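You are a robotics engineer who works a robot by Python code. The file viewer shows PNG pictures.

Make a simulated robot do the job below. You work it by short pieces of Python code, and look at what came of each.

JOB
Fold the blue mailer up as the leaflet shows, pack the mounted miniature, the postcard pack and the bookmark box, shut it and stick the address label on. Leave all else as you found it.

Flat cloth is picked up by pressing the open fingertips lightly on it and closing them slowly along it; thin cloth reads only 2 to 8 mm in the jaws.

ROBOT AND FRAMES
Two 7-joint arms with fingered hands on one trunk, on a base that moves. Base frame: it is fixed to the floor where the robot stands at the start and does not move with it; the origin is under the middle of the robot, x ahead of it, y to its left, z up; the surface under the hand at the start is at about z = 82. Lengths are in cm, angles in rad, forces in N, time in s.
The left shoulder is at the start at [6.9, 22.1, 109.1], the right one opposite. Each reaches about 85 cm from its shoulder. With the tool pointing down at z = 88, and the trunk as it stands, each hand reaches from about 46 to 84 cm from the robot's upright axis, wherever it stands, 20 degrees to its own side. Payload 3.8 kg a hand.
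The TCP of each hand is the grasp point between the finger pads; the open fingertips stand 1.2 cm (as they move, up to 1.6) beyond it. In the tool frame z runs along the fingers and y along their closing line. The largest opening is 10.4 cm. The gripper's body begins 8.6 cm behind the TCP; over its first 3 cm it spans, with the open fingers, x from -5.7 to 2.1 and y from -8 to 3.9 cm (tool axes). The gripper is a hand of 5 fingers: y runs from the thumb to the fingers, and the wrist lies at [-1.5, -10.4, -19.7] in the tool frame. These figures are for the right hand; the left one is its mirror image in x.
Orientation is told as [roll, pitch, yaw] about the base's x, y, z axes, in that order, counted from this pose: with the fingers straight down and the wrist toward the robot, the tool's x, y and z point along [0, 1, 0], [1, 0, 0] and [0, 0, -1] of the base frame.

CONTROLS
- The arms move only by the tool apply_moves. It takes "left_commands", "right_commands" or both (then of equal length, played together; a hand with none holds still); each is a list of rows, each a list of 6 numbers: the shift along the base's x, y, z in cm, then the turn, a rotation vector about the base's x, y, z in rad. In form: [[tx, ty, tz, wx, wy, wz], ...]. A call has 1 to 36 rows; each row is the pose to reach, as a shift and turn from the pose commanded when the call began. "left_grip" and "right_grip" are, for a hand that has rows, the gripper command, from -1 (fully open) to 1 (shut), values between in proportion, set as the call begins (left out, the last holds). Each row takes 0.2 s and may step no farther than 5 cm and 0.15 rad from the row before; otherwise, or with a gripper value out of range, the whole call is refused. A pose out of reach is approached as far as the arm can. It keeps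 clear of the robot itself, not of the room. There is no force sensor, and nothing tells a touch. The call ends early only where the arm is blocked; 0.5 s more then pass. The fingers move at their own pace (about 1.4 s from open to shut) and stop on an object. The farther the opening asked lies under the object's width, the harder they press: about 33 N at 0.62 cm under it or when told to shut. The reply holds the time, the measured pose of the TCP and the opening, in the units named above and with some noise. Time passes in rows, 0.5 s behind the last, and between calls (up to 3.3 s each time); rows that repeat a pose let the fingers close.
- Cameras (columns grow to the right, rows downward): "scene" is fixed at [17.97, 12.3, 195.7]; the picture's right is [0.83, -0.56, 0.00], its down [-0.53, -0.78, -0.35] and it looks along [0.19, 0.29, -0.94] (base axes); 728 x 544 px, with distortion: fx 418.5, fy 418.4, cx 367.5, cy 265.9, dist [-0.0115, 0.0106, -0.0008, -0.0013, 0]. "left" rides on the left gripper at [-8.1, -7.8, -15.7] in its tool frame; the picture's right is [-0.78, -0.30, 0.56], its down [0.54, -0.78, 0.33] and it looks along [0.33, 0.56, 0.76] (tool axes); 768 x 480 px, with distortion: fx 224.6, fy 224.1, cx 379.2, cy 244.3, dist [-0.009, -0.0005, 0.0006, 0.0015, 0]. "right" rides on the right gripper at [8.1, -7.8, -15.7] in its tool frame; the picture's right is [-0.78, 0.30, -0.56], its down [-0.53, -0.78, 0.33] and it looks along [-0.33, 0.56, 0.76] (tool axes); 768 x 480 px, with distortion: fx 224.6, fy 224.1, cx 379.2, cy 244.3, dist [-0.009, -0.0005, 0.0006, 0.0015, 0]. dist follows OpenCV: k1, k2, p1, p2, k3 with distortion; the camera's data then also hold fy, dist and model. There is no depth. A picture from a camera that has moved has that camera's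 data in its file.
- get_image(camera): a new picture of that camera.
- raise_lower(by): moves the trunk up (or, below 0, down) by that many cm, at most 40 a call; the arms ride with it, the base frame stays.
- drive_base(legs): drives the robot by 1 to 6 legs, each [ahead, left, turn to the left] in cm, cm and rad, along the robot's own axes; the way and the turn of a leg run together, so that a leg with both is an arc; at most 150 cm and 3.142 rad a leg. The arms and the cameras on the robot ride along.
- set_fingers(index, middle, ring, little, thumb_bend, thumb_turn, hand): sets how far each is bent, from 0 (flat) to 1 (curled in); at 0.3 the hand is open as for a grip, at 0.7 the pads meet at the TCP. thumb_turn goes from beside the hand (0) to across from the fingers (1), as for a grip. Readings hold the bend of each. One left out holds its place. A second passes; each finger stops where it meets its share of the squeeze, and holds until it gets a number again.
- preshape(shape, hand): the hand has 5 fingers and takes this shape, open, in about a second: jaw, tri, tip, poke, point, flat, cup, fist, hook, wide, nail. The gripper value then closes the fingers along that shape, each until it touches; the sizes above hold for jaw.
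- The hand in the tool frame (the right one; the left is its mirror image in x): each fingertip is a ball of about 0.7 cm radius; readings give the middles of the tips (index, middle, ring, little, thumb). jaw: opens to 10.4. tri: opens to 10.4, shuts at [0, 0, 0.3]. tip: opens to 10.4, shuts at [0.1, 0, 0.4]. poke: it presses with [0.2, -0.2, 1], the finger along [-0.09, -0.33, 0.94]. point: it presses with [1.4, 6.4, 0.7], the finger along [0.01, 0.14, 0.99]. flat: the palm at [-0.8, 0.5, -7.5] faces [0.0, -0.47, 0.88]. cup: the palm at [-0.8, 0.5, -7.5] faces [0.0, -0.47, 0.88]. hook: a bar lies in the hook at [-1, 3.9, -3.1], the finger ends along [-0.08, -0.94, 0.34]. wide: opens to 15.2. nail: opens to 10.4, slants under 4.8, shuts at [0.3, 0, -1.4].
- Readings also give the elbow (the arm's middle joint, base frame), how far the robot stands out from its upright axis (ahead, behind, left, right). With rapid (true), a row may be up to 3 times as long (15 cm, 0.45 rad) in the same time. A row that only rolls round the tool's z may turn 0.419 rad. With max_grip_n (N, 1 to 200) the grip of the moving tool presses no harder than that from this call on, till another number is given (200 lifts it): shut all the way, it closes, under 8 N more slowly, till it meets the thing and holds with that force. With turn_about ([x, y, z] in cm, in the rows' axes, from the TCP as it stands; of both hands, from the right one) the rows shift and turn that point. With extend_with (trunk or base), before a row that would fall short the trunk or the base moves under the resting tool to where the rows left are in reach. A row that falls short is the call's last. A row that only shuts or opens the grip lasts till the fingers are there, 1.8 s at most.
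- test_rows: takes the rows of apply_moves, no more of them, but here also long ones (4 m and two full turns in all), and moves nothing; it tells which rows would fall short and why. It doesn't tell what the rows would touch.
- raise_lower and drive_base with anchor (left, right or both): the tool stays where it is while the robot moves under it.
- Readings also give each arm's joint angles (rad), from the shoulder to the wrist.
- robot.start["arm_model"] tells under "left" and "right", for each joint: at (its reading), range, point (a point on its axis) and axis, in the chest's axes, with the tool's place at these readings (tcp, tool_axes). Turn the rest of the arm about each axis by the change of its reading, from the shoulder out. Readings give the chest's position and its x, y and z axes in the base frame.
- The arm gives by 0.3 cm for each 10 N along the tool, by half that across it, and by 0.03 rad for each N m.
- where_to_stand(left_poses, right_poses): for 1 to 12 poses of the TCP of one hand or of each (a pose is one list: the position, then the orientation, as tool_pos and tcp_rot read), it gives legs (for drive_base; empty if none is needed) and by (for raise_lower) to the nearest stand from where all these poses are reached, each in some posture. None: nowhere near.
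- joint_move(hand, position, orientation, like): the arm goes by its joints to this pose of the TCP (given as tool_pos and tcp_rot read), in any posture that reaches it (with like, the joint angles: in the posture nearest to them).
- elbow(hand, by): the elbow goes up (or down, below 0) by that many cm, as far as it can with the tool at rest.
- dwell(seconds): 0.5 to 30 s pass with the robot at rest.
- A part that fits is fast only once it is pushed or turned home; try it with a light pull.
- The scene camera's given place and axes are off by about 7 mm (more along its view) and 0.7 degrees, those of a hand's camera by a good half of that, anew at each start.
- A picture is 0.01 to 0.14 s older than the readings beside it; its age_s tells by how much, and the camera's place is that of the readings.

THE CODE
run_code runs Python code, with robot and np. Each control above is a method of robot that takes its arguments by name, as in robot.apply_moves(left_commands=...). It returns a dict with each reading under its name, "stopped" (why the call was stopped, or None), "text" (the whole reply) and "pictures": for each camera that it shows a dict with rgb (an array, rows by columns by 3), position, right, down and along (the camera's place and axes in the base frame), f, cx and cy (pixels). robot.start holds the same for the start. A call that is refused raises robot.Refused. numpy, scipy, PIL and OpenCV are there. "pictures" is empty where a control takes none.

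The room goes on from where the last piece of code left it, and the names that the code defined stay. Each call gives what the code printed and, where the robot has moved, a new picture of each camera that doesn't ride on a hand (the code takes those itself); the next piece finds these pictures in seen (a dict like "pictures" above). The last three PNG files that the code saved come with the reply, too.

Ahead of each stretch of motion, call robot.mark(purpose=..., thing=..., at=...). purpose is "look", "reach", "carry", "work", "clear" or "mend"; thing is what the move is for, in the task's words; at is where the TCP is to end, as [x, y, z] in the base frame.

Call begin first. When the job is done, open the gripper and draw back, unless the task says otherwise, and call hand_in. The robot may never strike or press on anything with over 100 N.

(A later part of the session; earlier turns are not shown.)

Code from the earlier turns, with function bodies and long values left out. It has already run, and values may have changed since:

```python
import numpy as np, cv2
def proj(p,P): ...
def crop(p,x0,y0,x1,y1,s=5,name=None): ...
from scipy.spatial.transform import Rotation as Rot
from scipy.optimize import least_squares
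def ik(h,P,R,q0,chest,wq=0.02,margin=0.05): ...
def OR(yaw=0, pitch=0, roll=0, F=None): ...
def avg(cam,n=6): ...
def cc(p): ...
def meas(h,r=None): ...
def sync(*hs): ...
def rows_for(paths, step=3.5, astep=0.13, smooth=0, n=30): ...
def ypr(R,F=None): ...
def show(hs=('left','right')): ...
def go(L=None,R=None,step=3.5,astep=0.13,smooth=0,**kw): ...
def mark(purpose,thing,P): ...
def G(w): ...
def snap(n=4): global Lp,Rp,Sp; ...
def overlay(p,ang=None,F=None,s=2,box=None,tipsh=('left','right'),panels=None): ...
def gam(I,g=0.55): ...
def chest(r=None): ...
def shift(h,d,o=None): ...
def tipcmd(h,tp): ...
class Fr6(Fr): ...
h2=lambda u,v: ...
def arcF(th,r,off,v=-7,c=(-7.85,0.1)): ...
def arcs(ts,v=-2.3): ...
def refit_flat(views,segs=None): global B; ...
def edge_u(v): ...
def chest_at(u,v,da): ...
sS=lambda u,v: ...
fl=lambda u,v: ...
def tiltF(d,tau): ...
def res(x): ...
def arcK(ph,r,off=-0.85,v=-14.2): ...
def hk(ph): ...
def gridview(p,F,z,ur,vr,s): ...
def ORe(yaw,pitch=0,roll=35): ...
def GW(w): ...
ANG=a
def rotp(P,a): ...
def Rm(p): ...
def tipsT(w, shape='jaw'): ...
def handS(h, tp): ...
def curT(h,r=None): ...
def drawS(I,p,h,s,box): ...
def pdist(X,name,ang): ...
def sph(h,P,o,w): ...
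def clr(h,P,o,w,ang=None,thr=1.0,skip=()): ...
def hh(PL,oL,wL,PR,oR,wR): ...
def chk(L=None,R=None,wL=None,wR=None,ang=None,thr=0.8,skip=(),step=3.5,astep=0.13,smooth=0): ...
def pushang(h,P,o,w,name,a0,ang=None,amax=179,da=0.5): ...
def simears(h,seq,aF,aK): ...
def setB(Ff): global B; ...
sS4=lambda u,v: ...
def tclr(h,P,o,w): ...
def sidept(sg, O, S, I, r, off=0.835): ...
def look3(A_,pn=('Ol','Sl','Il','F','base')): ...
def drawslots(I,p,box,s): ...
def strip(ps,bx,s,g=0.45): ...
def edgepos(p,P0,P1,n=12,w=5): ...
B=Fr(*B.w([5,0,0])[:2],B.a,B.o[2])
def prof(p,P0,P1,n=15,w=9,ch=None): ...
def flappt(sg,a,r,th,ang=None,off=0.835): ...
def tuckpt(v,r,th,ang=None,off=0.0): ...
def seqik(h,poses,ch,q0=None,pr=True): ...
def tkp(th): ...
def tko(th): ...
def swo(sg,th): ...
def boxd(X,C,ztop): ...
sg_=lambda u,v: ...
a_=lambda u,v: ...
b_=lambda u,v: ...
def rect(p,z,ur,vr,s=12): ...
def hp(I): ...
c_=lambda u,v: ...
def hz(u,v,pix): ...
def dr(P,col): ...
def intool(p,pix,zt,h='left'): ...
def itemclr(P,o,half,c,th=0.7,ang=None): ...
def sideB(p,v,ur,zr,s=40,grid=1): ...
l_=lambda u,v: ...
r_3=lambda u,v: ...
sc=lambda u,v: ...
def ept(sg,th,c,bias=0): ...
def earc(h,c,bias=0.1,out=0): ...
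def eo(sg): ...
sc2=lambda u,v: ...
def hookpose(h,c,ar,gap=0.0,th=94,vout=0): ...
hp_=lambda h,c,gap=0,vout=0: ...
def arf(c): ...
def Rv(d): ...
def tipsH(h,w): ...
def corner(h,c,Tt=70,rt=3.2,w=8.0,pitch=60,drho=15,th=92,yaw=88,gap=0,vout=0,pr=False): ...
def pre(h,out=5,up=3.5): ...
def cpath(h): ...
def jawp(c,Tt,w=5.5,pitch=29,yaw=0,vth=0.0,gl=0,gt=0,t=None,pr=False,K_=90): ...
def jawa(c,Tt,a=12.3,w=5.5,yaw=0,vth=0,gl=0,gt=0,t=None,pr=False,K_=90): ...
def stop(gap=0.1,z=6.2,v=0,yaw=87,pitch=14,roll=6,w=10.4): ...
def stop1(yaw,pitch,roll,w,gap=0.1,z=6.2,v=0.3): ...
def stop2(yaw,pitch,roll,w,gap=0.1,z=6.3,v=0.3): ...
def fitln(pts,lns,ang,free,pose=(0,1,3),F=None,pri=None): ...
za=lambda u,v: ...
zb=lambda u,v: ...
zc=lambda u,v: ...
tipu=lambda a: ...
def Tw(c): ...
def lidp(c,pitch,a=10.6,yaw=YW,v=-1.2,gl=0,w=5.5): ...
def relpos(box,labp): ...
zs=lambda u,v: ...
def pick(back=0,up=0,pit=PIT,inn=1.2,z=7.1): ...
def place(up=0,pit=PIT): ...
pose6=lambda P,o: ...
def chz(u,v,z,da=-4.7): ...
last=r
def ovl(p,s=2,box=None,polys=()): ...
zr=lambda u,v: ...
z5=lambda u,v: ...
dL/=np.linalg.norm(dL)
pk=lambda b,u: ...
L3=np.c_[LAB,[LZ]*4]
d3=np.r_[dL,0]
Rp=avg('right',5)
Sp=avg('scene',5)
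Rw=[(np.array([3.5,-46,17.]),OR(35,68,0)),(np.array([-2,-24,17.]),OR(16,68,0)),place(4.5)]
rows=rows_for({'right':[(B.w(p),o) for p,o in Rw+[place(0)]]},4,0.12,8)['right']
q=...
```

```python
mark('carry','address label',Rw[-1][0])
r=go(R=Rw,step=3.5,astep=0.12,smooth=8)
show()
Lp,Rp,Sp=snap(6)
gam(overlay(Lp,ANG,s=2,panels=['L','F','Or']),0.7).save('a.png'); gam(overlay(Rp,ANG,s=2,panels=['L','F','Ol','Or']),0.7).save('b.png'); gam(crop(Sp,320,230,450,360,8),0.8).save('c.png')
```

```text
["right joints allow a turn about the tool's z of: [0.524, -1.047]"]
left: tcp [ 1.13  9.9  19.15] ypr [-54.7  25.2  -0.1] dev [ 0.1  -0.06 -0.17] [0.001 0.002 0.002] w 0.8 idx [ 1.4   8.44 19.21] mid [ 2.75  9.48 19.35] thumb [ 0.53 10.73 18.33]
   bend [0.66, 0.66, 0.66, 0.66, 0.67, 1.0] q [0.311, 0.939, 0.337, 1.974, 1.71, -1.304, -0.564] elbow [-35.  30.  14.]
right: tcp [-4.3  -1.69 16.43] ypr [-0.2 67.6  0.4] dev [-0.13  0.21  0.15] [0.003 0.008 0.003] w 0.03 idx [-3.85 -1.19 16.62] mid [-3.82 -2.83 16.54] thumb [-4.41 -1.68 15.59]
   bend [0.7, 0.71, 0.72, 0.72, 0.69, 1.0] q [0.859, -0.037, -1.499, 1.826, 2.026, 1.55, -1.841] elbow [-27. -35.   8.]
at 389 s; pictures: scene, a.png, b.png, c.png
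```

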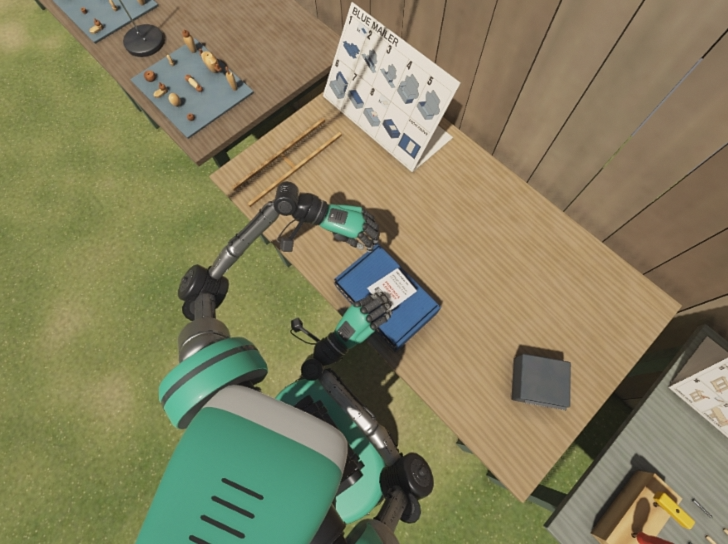

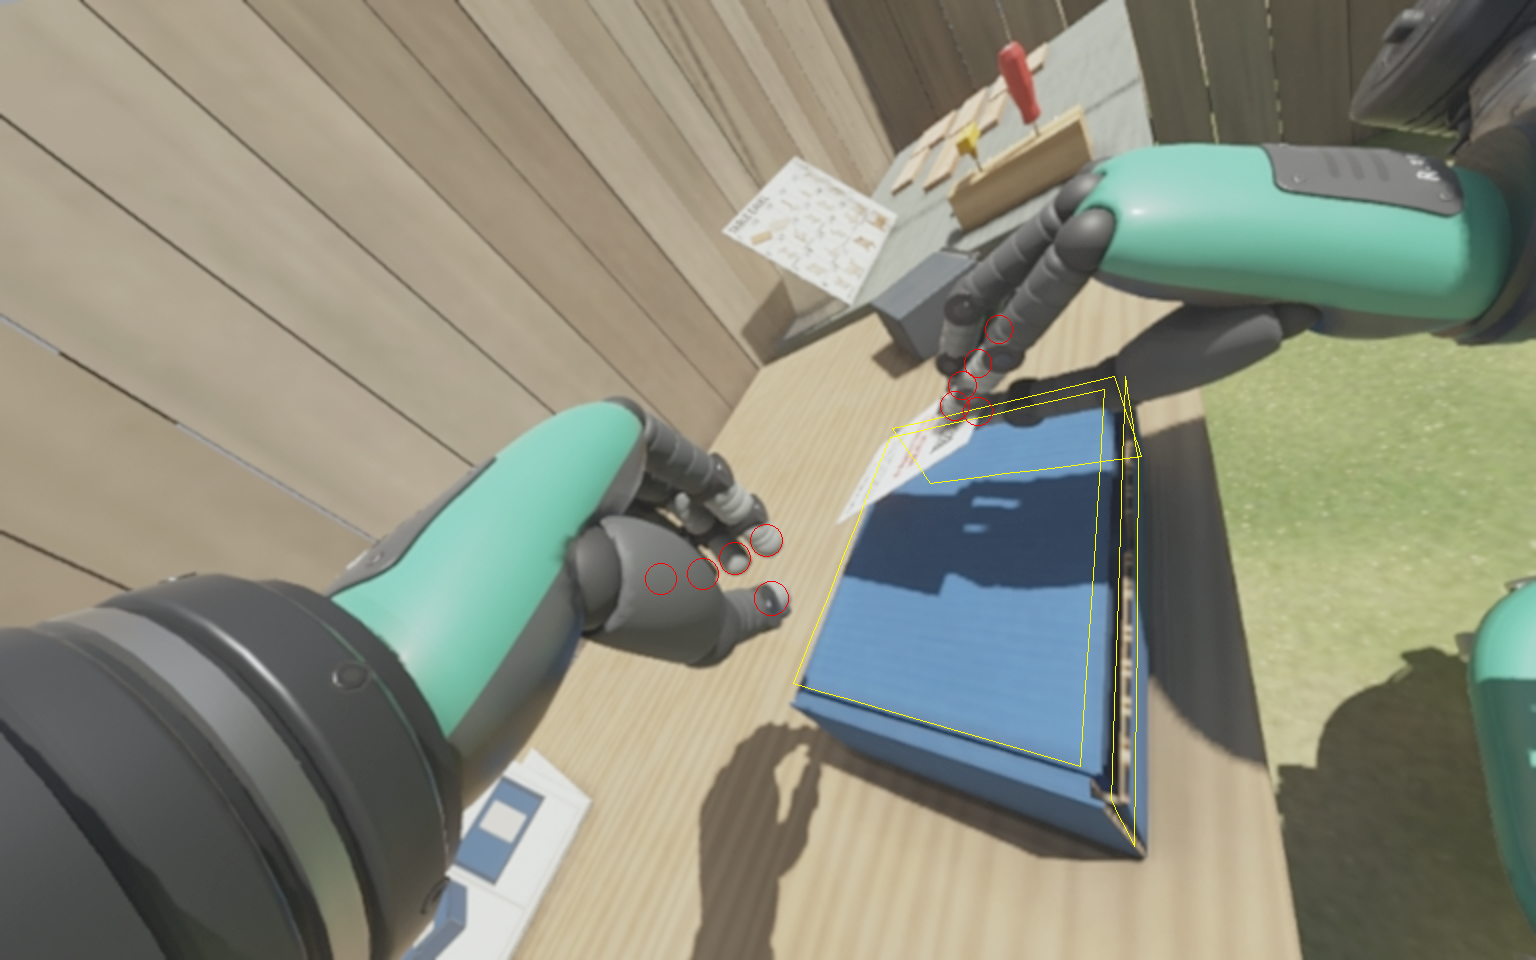

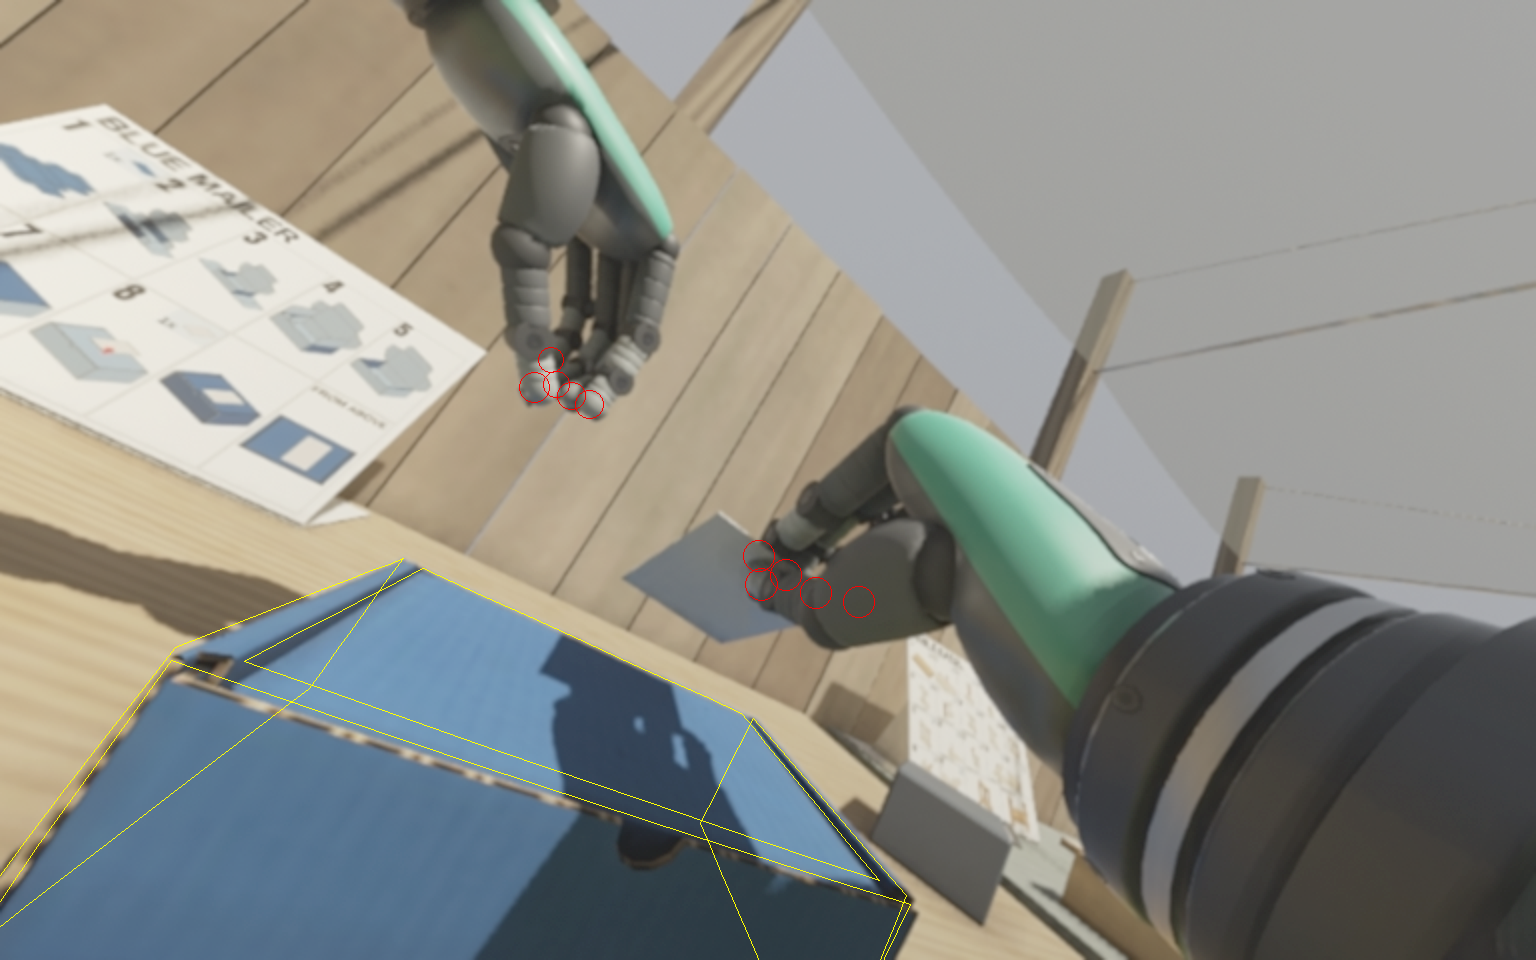

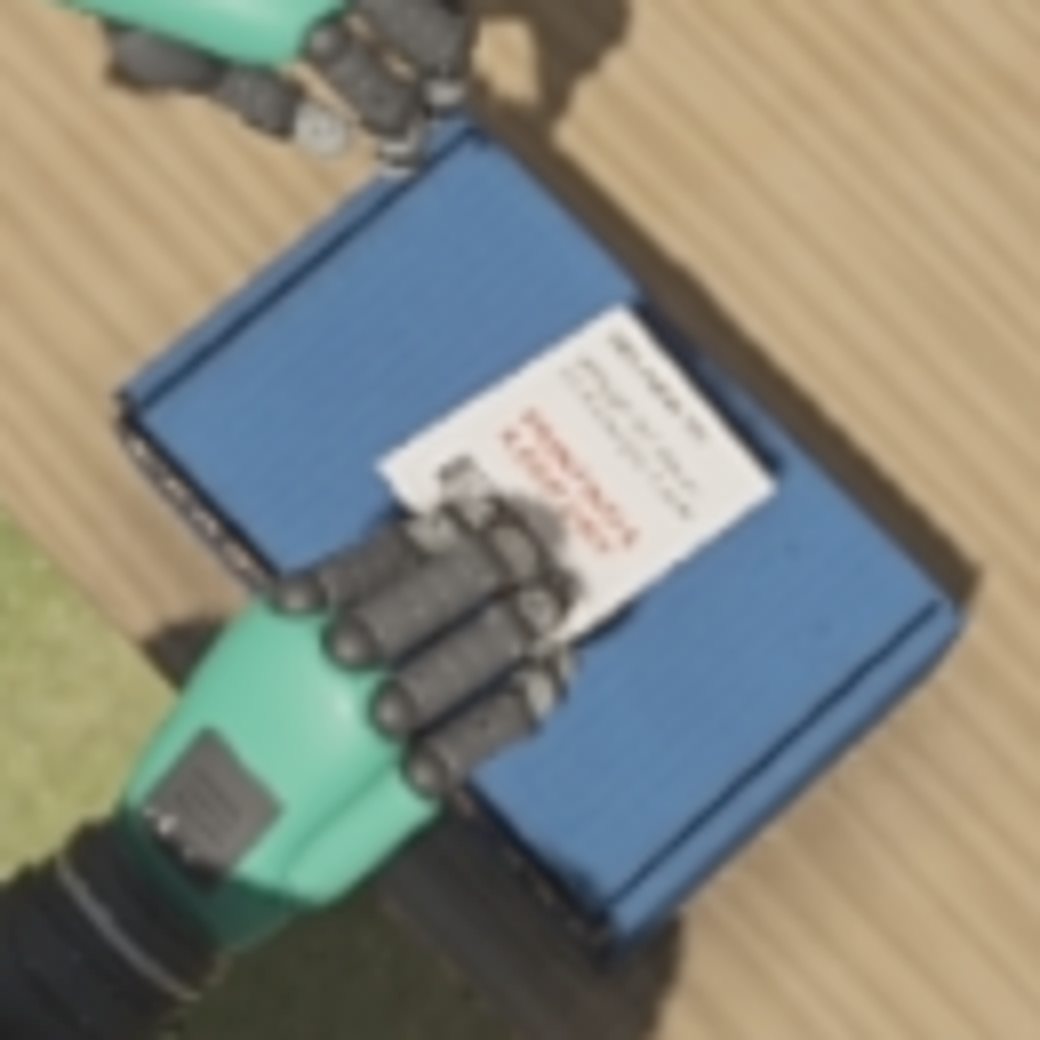

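```python
z8=lambda u,v:(320+(u+.5)/8-.5,230+(v+.5)/8-.5)
LC=np.array([[5.8,3.92,0],[5.8,-3.92,0],[-5.8,-3.92,0],[-5.8,3.92,0]])
def fitlab(obs,x0):
    def rs(x):
        X=LC@Rot.from_euler('ZYX',x[3:],degrees=True).as_matrix().T+x[:3]
        return np.concatenate([proj(cc(p),B.w(X[i]))[0]-np.array(uv) for p,i,uv in obs])
    s=least_squares(rs,x0); print('label',np.round(s.x,2),'res',np.round(s.fun,1)); Rl=Rot.from_euler('ZYX',s.x[3:],degrees=True).as_matrix(); print(np.round(LC@Rl.T+s.x[:3],2)); return s.x[:3],Rl
obs=[(Lp,'Ol',(7.9,19.78,0),h2(795,706)),(Lp,'base',(-7.75,12.2,0),h2(1145,856)),(Rp,'Ol',(7.9,19.78,0),h2(405,560)),(Rp,'Or',(7.9,-19.78,0),h2(755,716)),(Rp,'F',(-15.35,11.88,0.135),h2(172,676)),(Rp,'F',(-15.35,-11.88,0.135),h2(915,912)),(Sp,'Ol',(-7.9,19.78,0),z8(116,392)),(Sp,'Or',(7.9,-19.78,0),z8(963,612)),(Sp,'Or',(-7.9,-19.78,0),z8(622,952))]
F1,A1=fitln(obs,[],ANG,['F']); setB(F1); ANG.update(A1)
cL,RL=fitlab([(Sp,0,z8(622,303)),(Sp,1,z8(777,488)),(Sp,3,z8(377,466)),(Rp,0,h2(622,578)),(Rp,1,h2(722,642)),(Rp,3,h2(720,513)),(Lp,0,h2(837,523))],[0,-2,14,0,22,0])
print(np.round(B.l(meas('right')[0]),2))
ovl(Lp,s=5,box=(390,150,600,330),polys=[LC@RL.T+cL]).save('a.png')
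gam(overlay(Sp,ANG,s=8,box=(320,230,450,360),panels=['L','F','Ol','Or']),0.8).save('c.png')
```

```text
pose [-0.22 -0.18  0.    0.76  0.    0.  ] {'F': 83.7} res [-2.5 -2.   0.7 -2.1 -1.9 -0.4  0.3  1.6 -0.6 -1.   1.6 -1.3 -0.1  0.7  1.7  0.4  0.3 -0.9]
label [-0.08 -1.77 14.4  -0.12 24.74  4.88] res [ 0.   0.7  1.   0.5 -0.   1.  -1.3 -0.5  0.8  0.4 -0.1 -0.2 -0.6 -0. ]
[[ 5.33  2.12 12.28]
 [ 5.03 -5.69 11.67]
 [-5.5  -5.67 16.52]
 [-5.2   2.14 17.13]]
[-4.09 -1.46 16.43]
at 389 s; pictures: a.png, c.png
```

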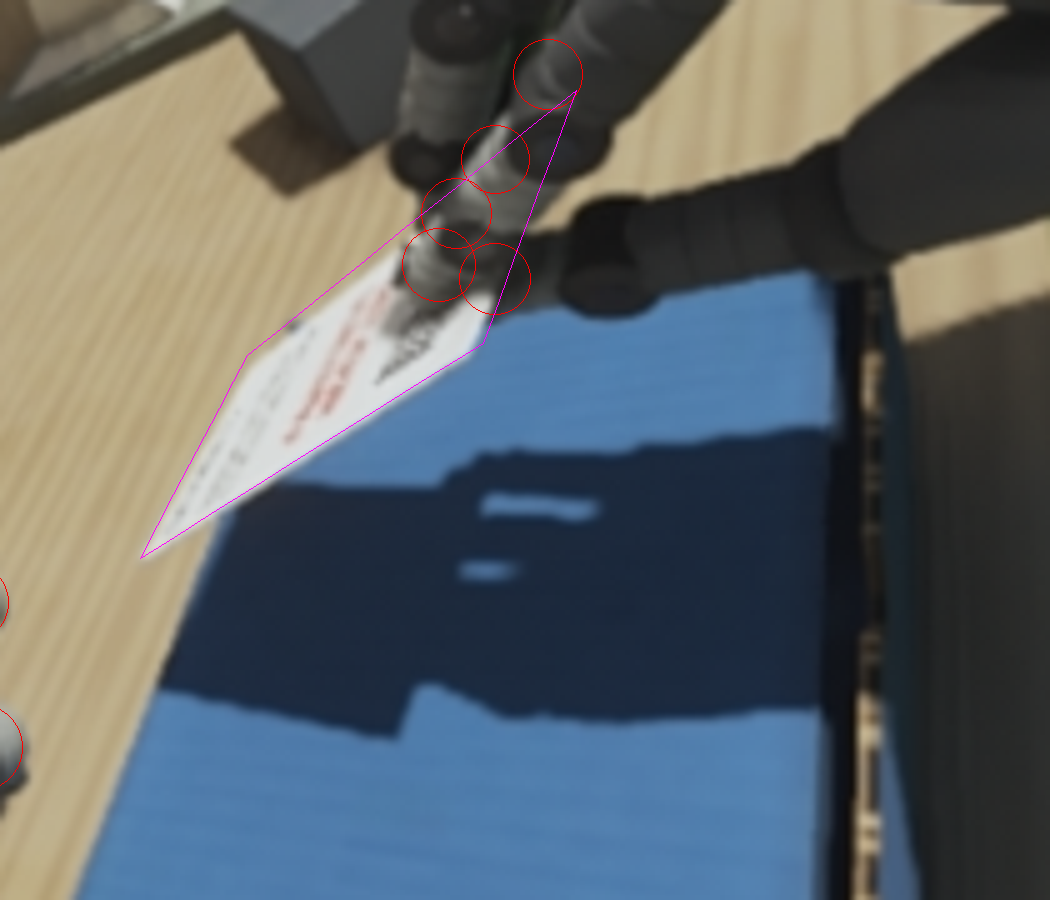

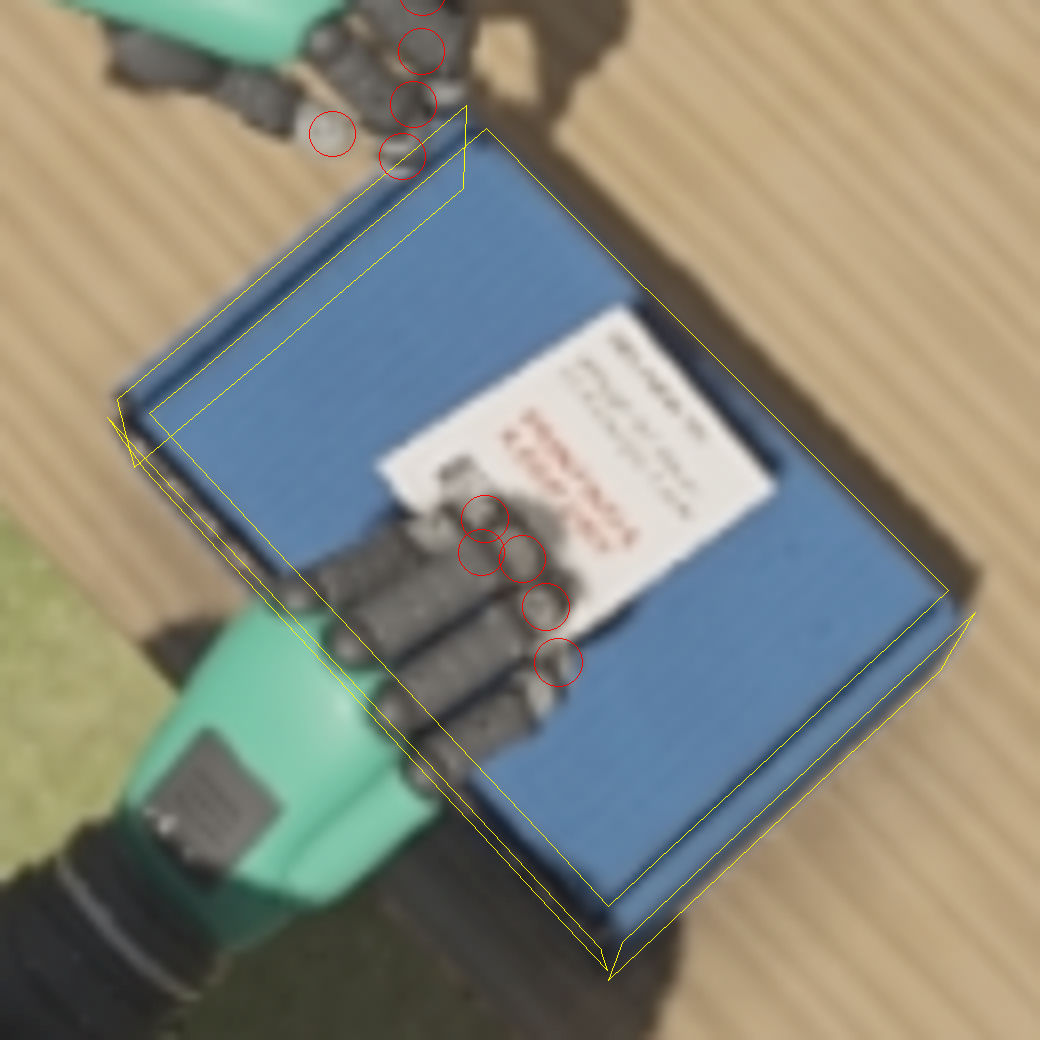

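```python
sync('right'); Pm,Om=meas('right'); Pm=B.l(Pm); Om=B.R.T@Om
RLt=Om.T@RL; cLt=Om.T@(cL-Pm)
def labpose(tilt,ufar=5.65,v=-1.85,zfar=7.85,yaw=-0.3):
    Rl=Rot.from_euler('ZYX',[yaw,tilt,0],degrees=True).as_matrix(); c=np.array([ufar,v,zfar])-Rl@[5.8,0,0]
    O=Rl@RLt.T; return c-O@cLt,B.R@O
for tl in (18,20,22):
    P,o=labpose(tl); print(tl,np.round(P,2),np.round(ypr(o),1),[clr('right',P,o,w,ANG,2.0) for w in (0.05,1.6)])
r=go(R=[labpose(20,zfar=9),labpose(20)],test=True,step=1.5)
```

```text
18 [-4.09 -1.48 11.16] [ 16.1  73.7 -15.9] [['F:thumb 0.46', 'L:thumb 0.69', 'T:thumb 0.69'], ['F:thumb 0.13', 'L:thumb 0.22', 'T:thumb 0.22']]
20 [-3.97 -1.48 11.5 ] [ 14.4  71.7 -14.1] [['F:thumb 0.93', 'L:thumb 1.12', 'T:thumb 1.12'], ['F:thumb 0.62', 'L:thumb 0.68', 'T:thumb 0.68']]
22 [-3.84 -1.48 11.83] [ 13.   69.8 -12.7] [['F:thumb 1.42', 'L:thumb 1.56', 'T:thumb 1.56'], ['F:thumb 1.12', 'L:thumb 1.13', 'T:thumb 1.13']]
4 rows: every row is in reach
right fingertips at the last pose, as now bent (base frame): [[35.7, 35.0, 93.7], [35.9, 33.4, 93.8], [35.8, 31.7, 93.8], [34.9, 30.0, 94.4], [35.3, 34.3, 92.7]]
at 389 s; pictures: scene
```

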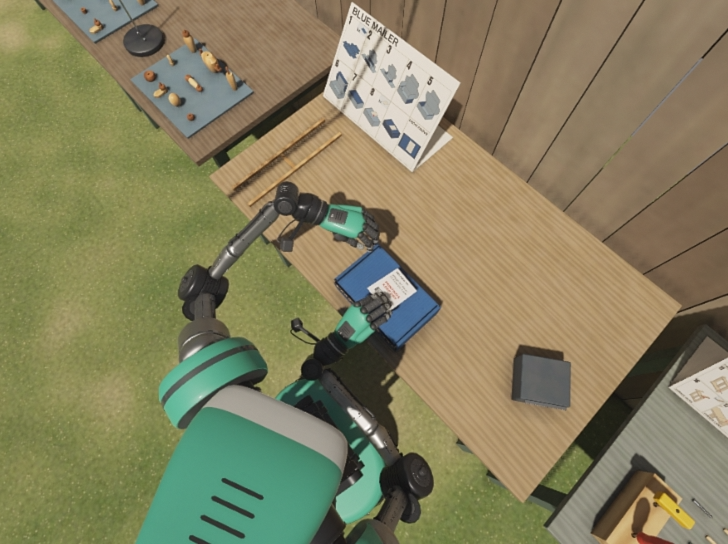

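```python
oP=OR(-70,6,0)
Lw=[(np.array([3.5,4,15.]),oP)]
r=go(L=Lw+[(np.array([0,-1.9,8.5]),oP),(np.array([-3.5,-1.9,8.5]),oP),(np.array([3.5,-1.9,8.5]),oP)],test=True,step=4)
print(hh(*Lw[0],3.5,*labpose(20),0.05))
Rw=[labpose(20,zfar=8.1)]
mark('carry','address label',Rw[-1][0])
r=go(L=Lw,R=Rw,step=1.8,astep=0.12,left_grip=G(3.5))
show()
Lp,Rp,Sp=snap(6)
Pm,Om=meas('right'); Pm=B.l(Pm); Om=B.R.T@Om; LX=LC@(Om@RLt).T+Pm+Om@cLt; print(np.round(LX,2))
TG=LC+[-0.15,-1.85,7.75]
gam(ovl(Lp,s=2,polys=[LX,TG]),0.8).save('a.png'); gam(ovl(Rp,s=4,box=(150,200,480,440),polys=[LX,TG]),0.7).save('b.png'); gam(ovl(Sp,s=8,box=(320,230,450,360),polys=[TG]),0.8).save('c.png')
```

```text
9 rows: every row is in reach
left fingertips at the last pose, as now bent (base frame): [[42.9, 33.7, 90.1], [44.4, 34.5, 90.2], [45.8, 35.2, 90.6], [47.2, 35.9, 91.8], [42.2, 36.2, 90.0]]
(np.float64(6.6), 'IDXtip', 'idx')
["left joints allow a turn about the tool's z of: [2.443, -3.665]", "right joints allow a turn about the tool's z of: [0.698, -1.222]"]
left: tcp [ 3.62  4.03 14.79] ypr [-69.9   5.5  -0.1] dev [ 0.12  0.03 -0.21] [0.008 0.004 0.001] w 3.37 idx [ 3.9   1.61 14.63] mid [ 5.47  2.12 14.65] thumb [ 2.68  6.44 14.26]
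   bend [0.56, 0.57, 0.57, 0.57, 0.57, 1.0] q [0.86, 0.909, -0.304, 1.789, 1.576, -1.513, -0.586] elbow [-26.  28.  18.]
right: tcp [-4.11 -1.64 11.55] ypr [ 13.3  71.8 -13.3] dev [-0.14 -0.16 -0.2 ] [ 0.005 -0.001 -0.006] w 0.03 idx [-3.68 -1.12 11.74] mid [-3.64 -2.76 11.78] thumb [-4.16 -1.69 10.71]
   bend [0.7, 0.71, 0.72, 0.72, 0.69, 1.0] q [0.853, 0.019, -1.604, 1.724, 1.922, 1.52, -1.716] elbow [-27. -36.   7.]
[[ 5.55  1.88  7.92]
 [ 5.47 -5.96  7.89]
 [-5.43 -5.87 11.85]
 [-5.35  1.97 11.88]]
at 390 s; pictures: scene, a.png, b.png, c.png
```

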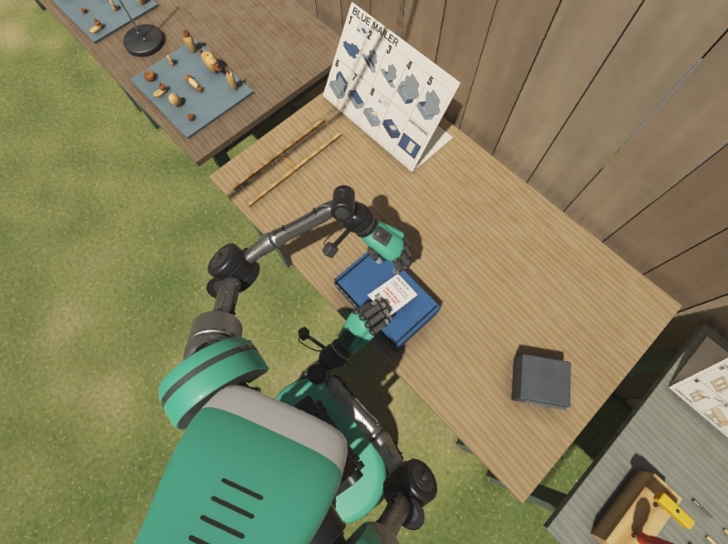

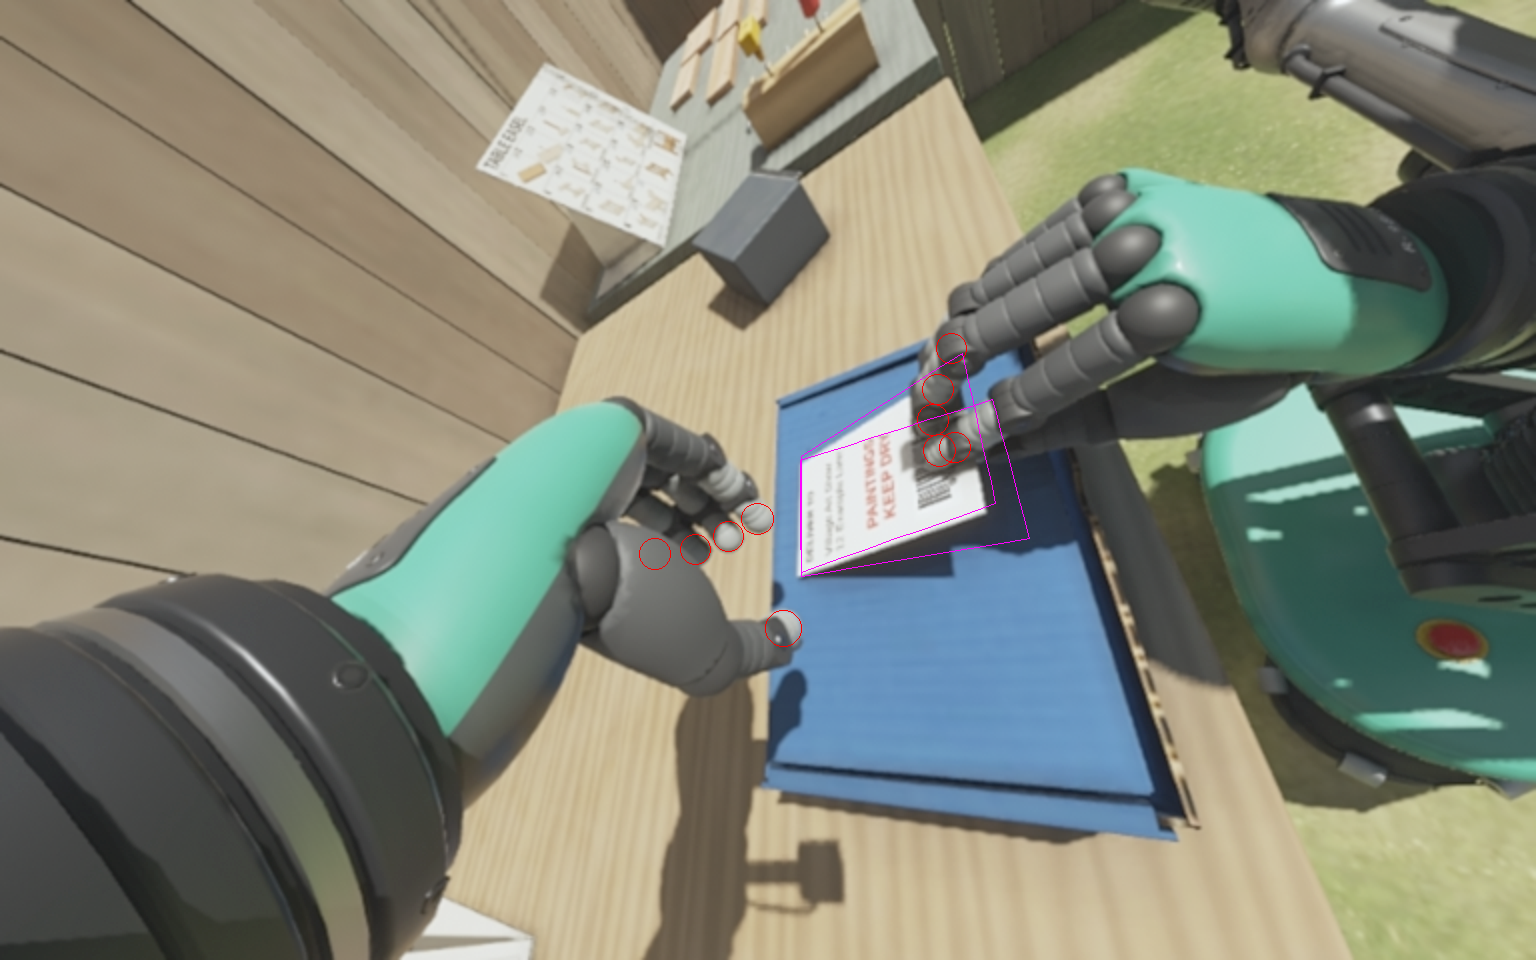

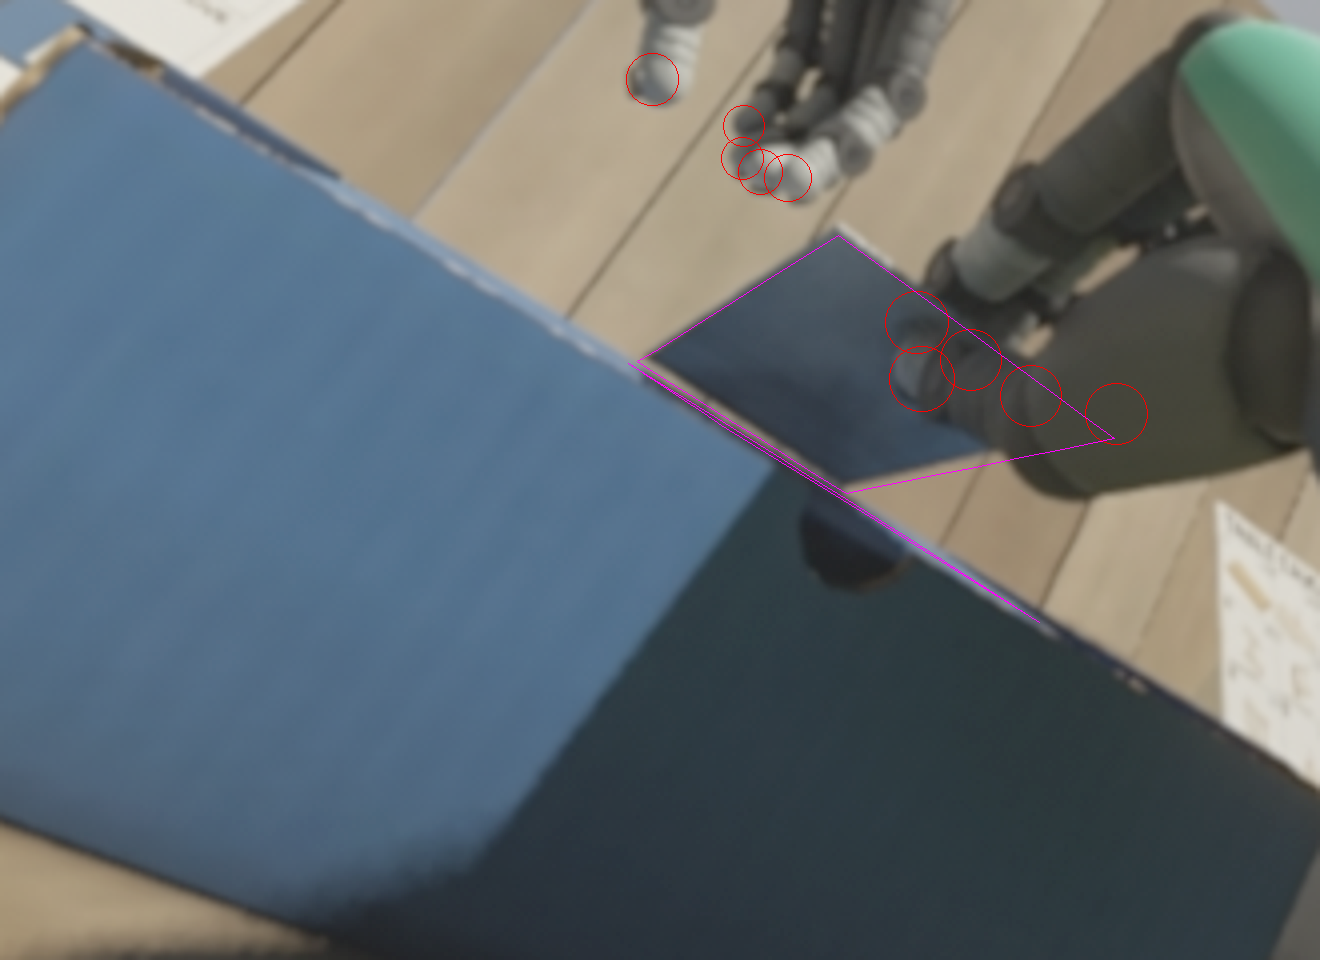

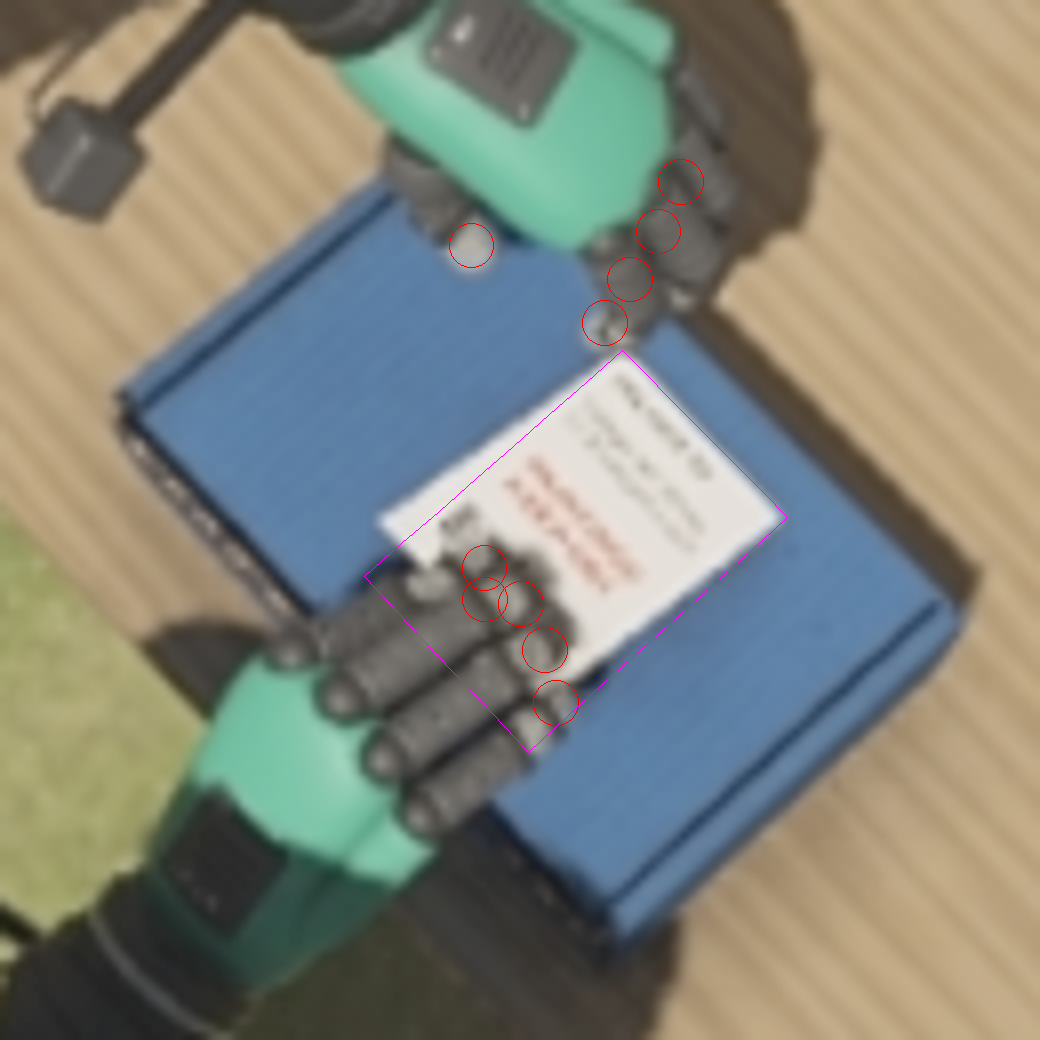

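```python
mark('carry','address label',shift('right',[0.05,0.1,-0.25])[0])
r=go(R=[shift('right',[0.05,0.1,-0.25])],step=1.0)
mark('clear','address label',shift('right',[-7,0,0.5])[0])
r=go(R=[shift('right',[0,0,0])],right_grip=G(1.6),max_grip_n=200)
show(('right',))
r=go(R=[shift('right',[-3.2,0,-0.1]),shift('right',[-7,-1.0,1.0])],step=3.6)
show(('right',))
Lp,Rp,Sp=snap(6)
gam(ovl(Lp,s=2,polys=[TG]),0.8).save('a.png'); gam(ovl(Rp,s=4,box=(150,200,480,440)),0.7).save('b.png'); gam(ovl(Sp,s=8,box=(320,230,450,360),polys=[TG]),0.8).save('c.png')
```

```text
["right joints allow a turn about the tool's z of: [0.698, -1.222]"]
["right joints allow a turn about the tool's z of: [0.698, -1.222]"]
right: tcp [-3.97 -1.48 11.38] ypr [ 13.3  71.9 -13.2] dev [-0.05 -0.11 -0.12] [ 0.006 -0.002 -0.003] w 1.72 idx [-3.14 -0.75 12.67] mid [-3.13 -2.46 12.74] thumb [-4.19 -1.61  9.77]
   bend [0.64, 0.64, 0.64, 0.64, 0.63, 1.0] q [0.852, 0.016, -1.604, 1.714, 1.92, 1.518, -1.71] elbow [-28. -36.   7.]
["right joints allow a turn about the tool's z of: [0.698, -1.396]"]
right: tcp [-10.95  -2.66  12.5 ] ypr [ 14.8  72.  -14.7] dev [-0.03 -0.29  0.  ] [-0.002 -0.005 -0.001] w 1.73 idx [-10.13  -1.92  13.79] mid [-10.12  -3.63  13.88] thumb [-11.16  -2.8   10.89]
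   bend [0.64, 0.64, 0.64, 0.64, 0.63, 1.0] q [0.784, 0.054, -1.693, 1.901, 1.827, 1.627, -1.841] elbow [-30. -37.   6.]
at 393 s; pictures: scene, a.png, b.png, c.png
```

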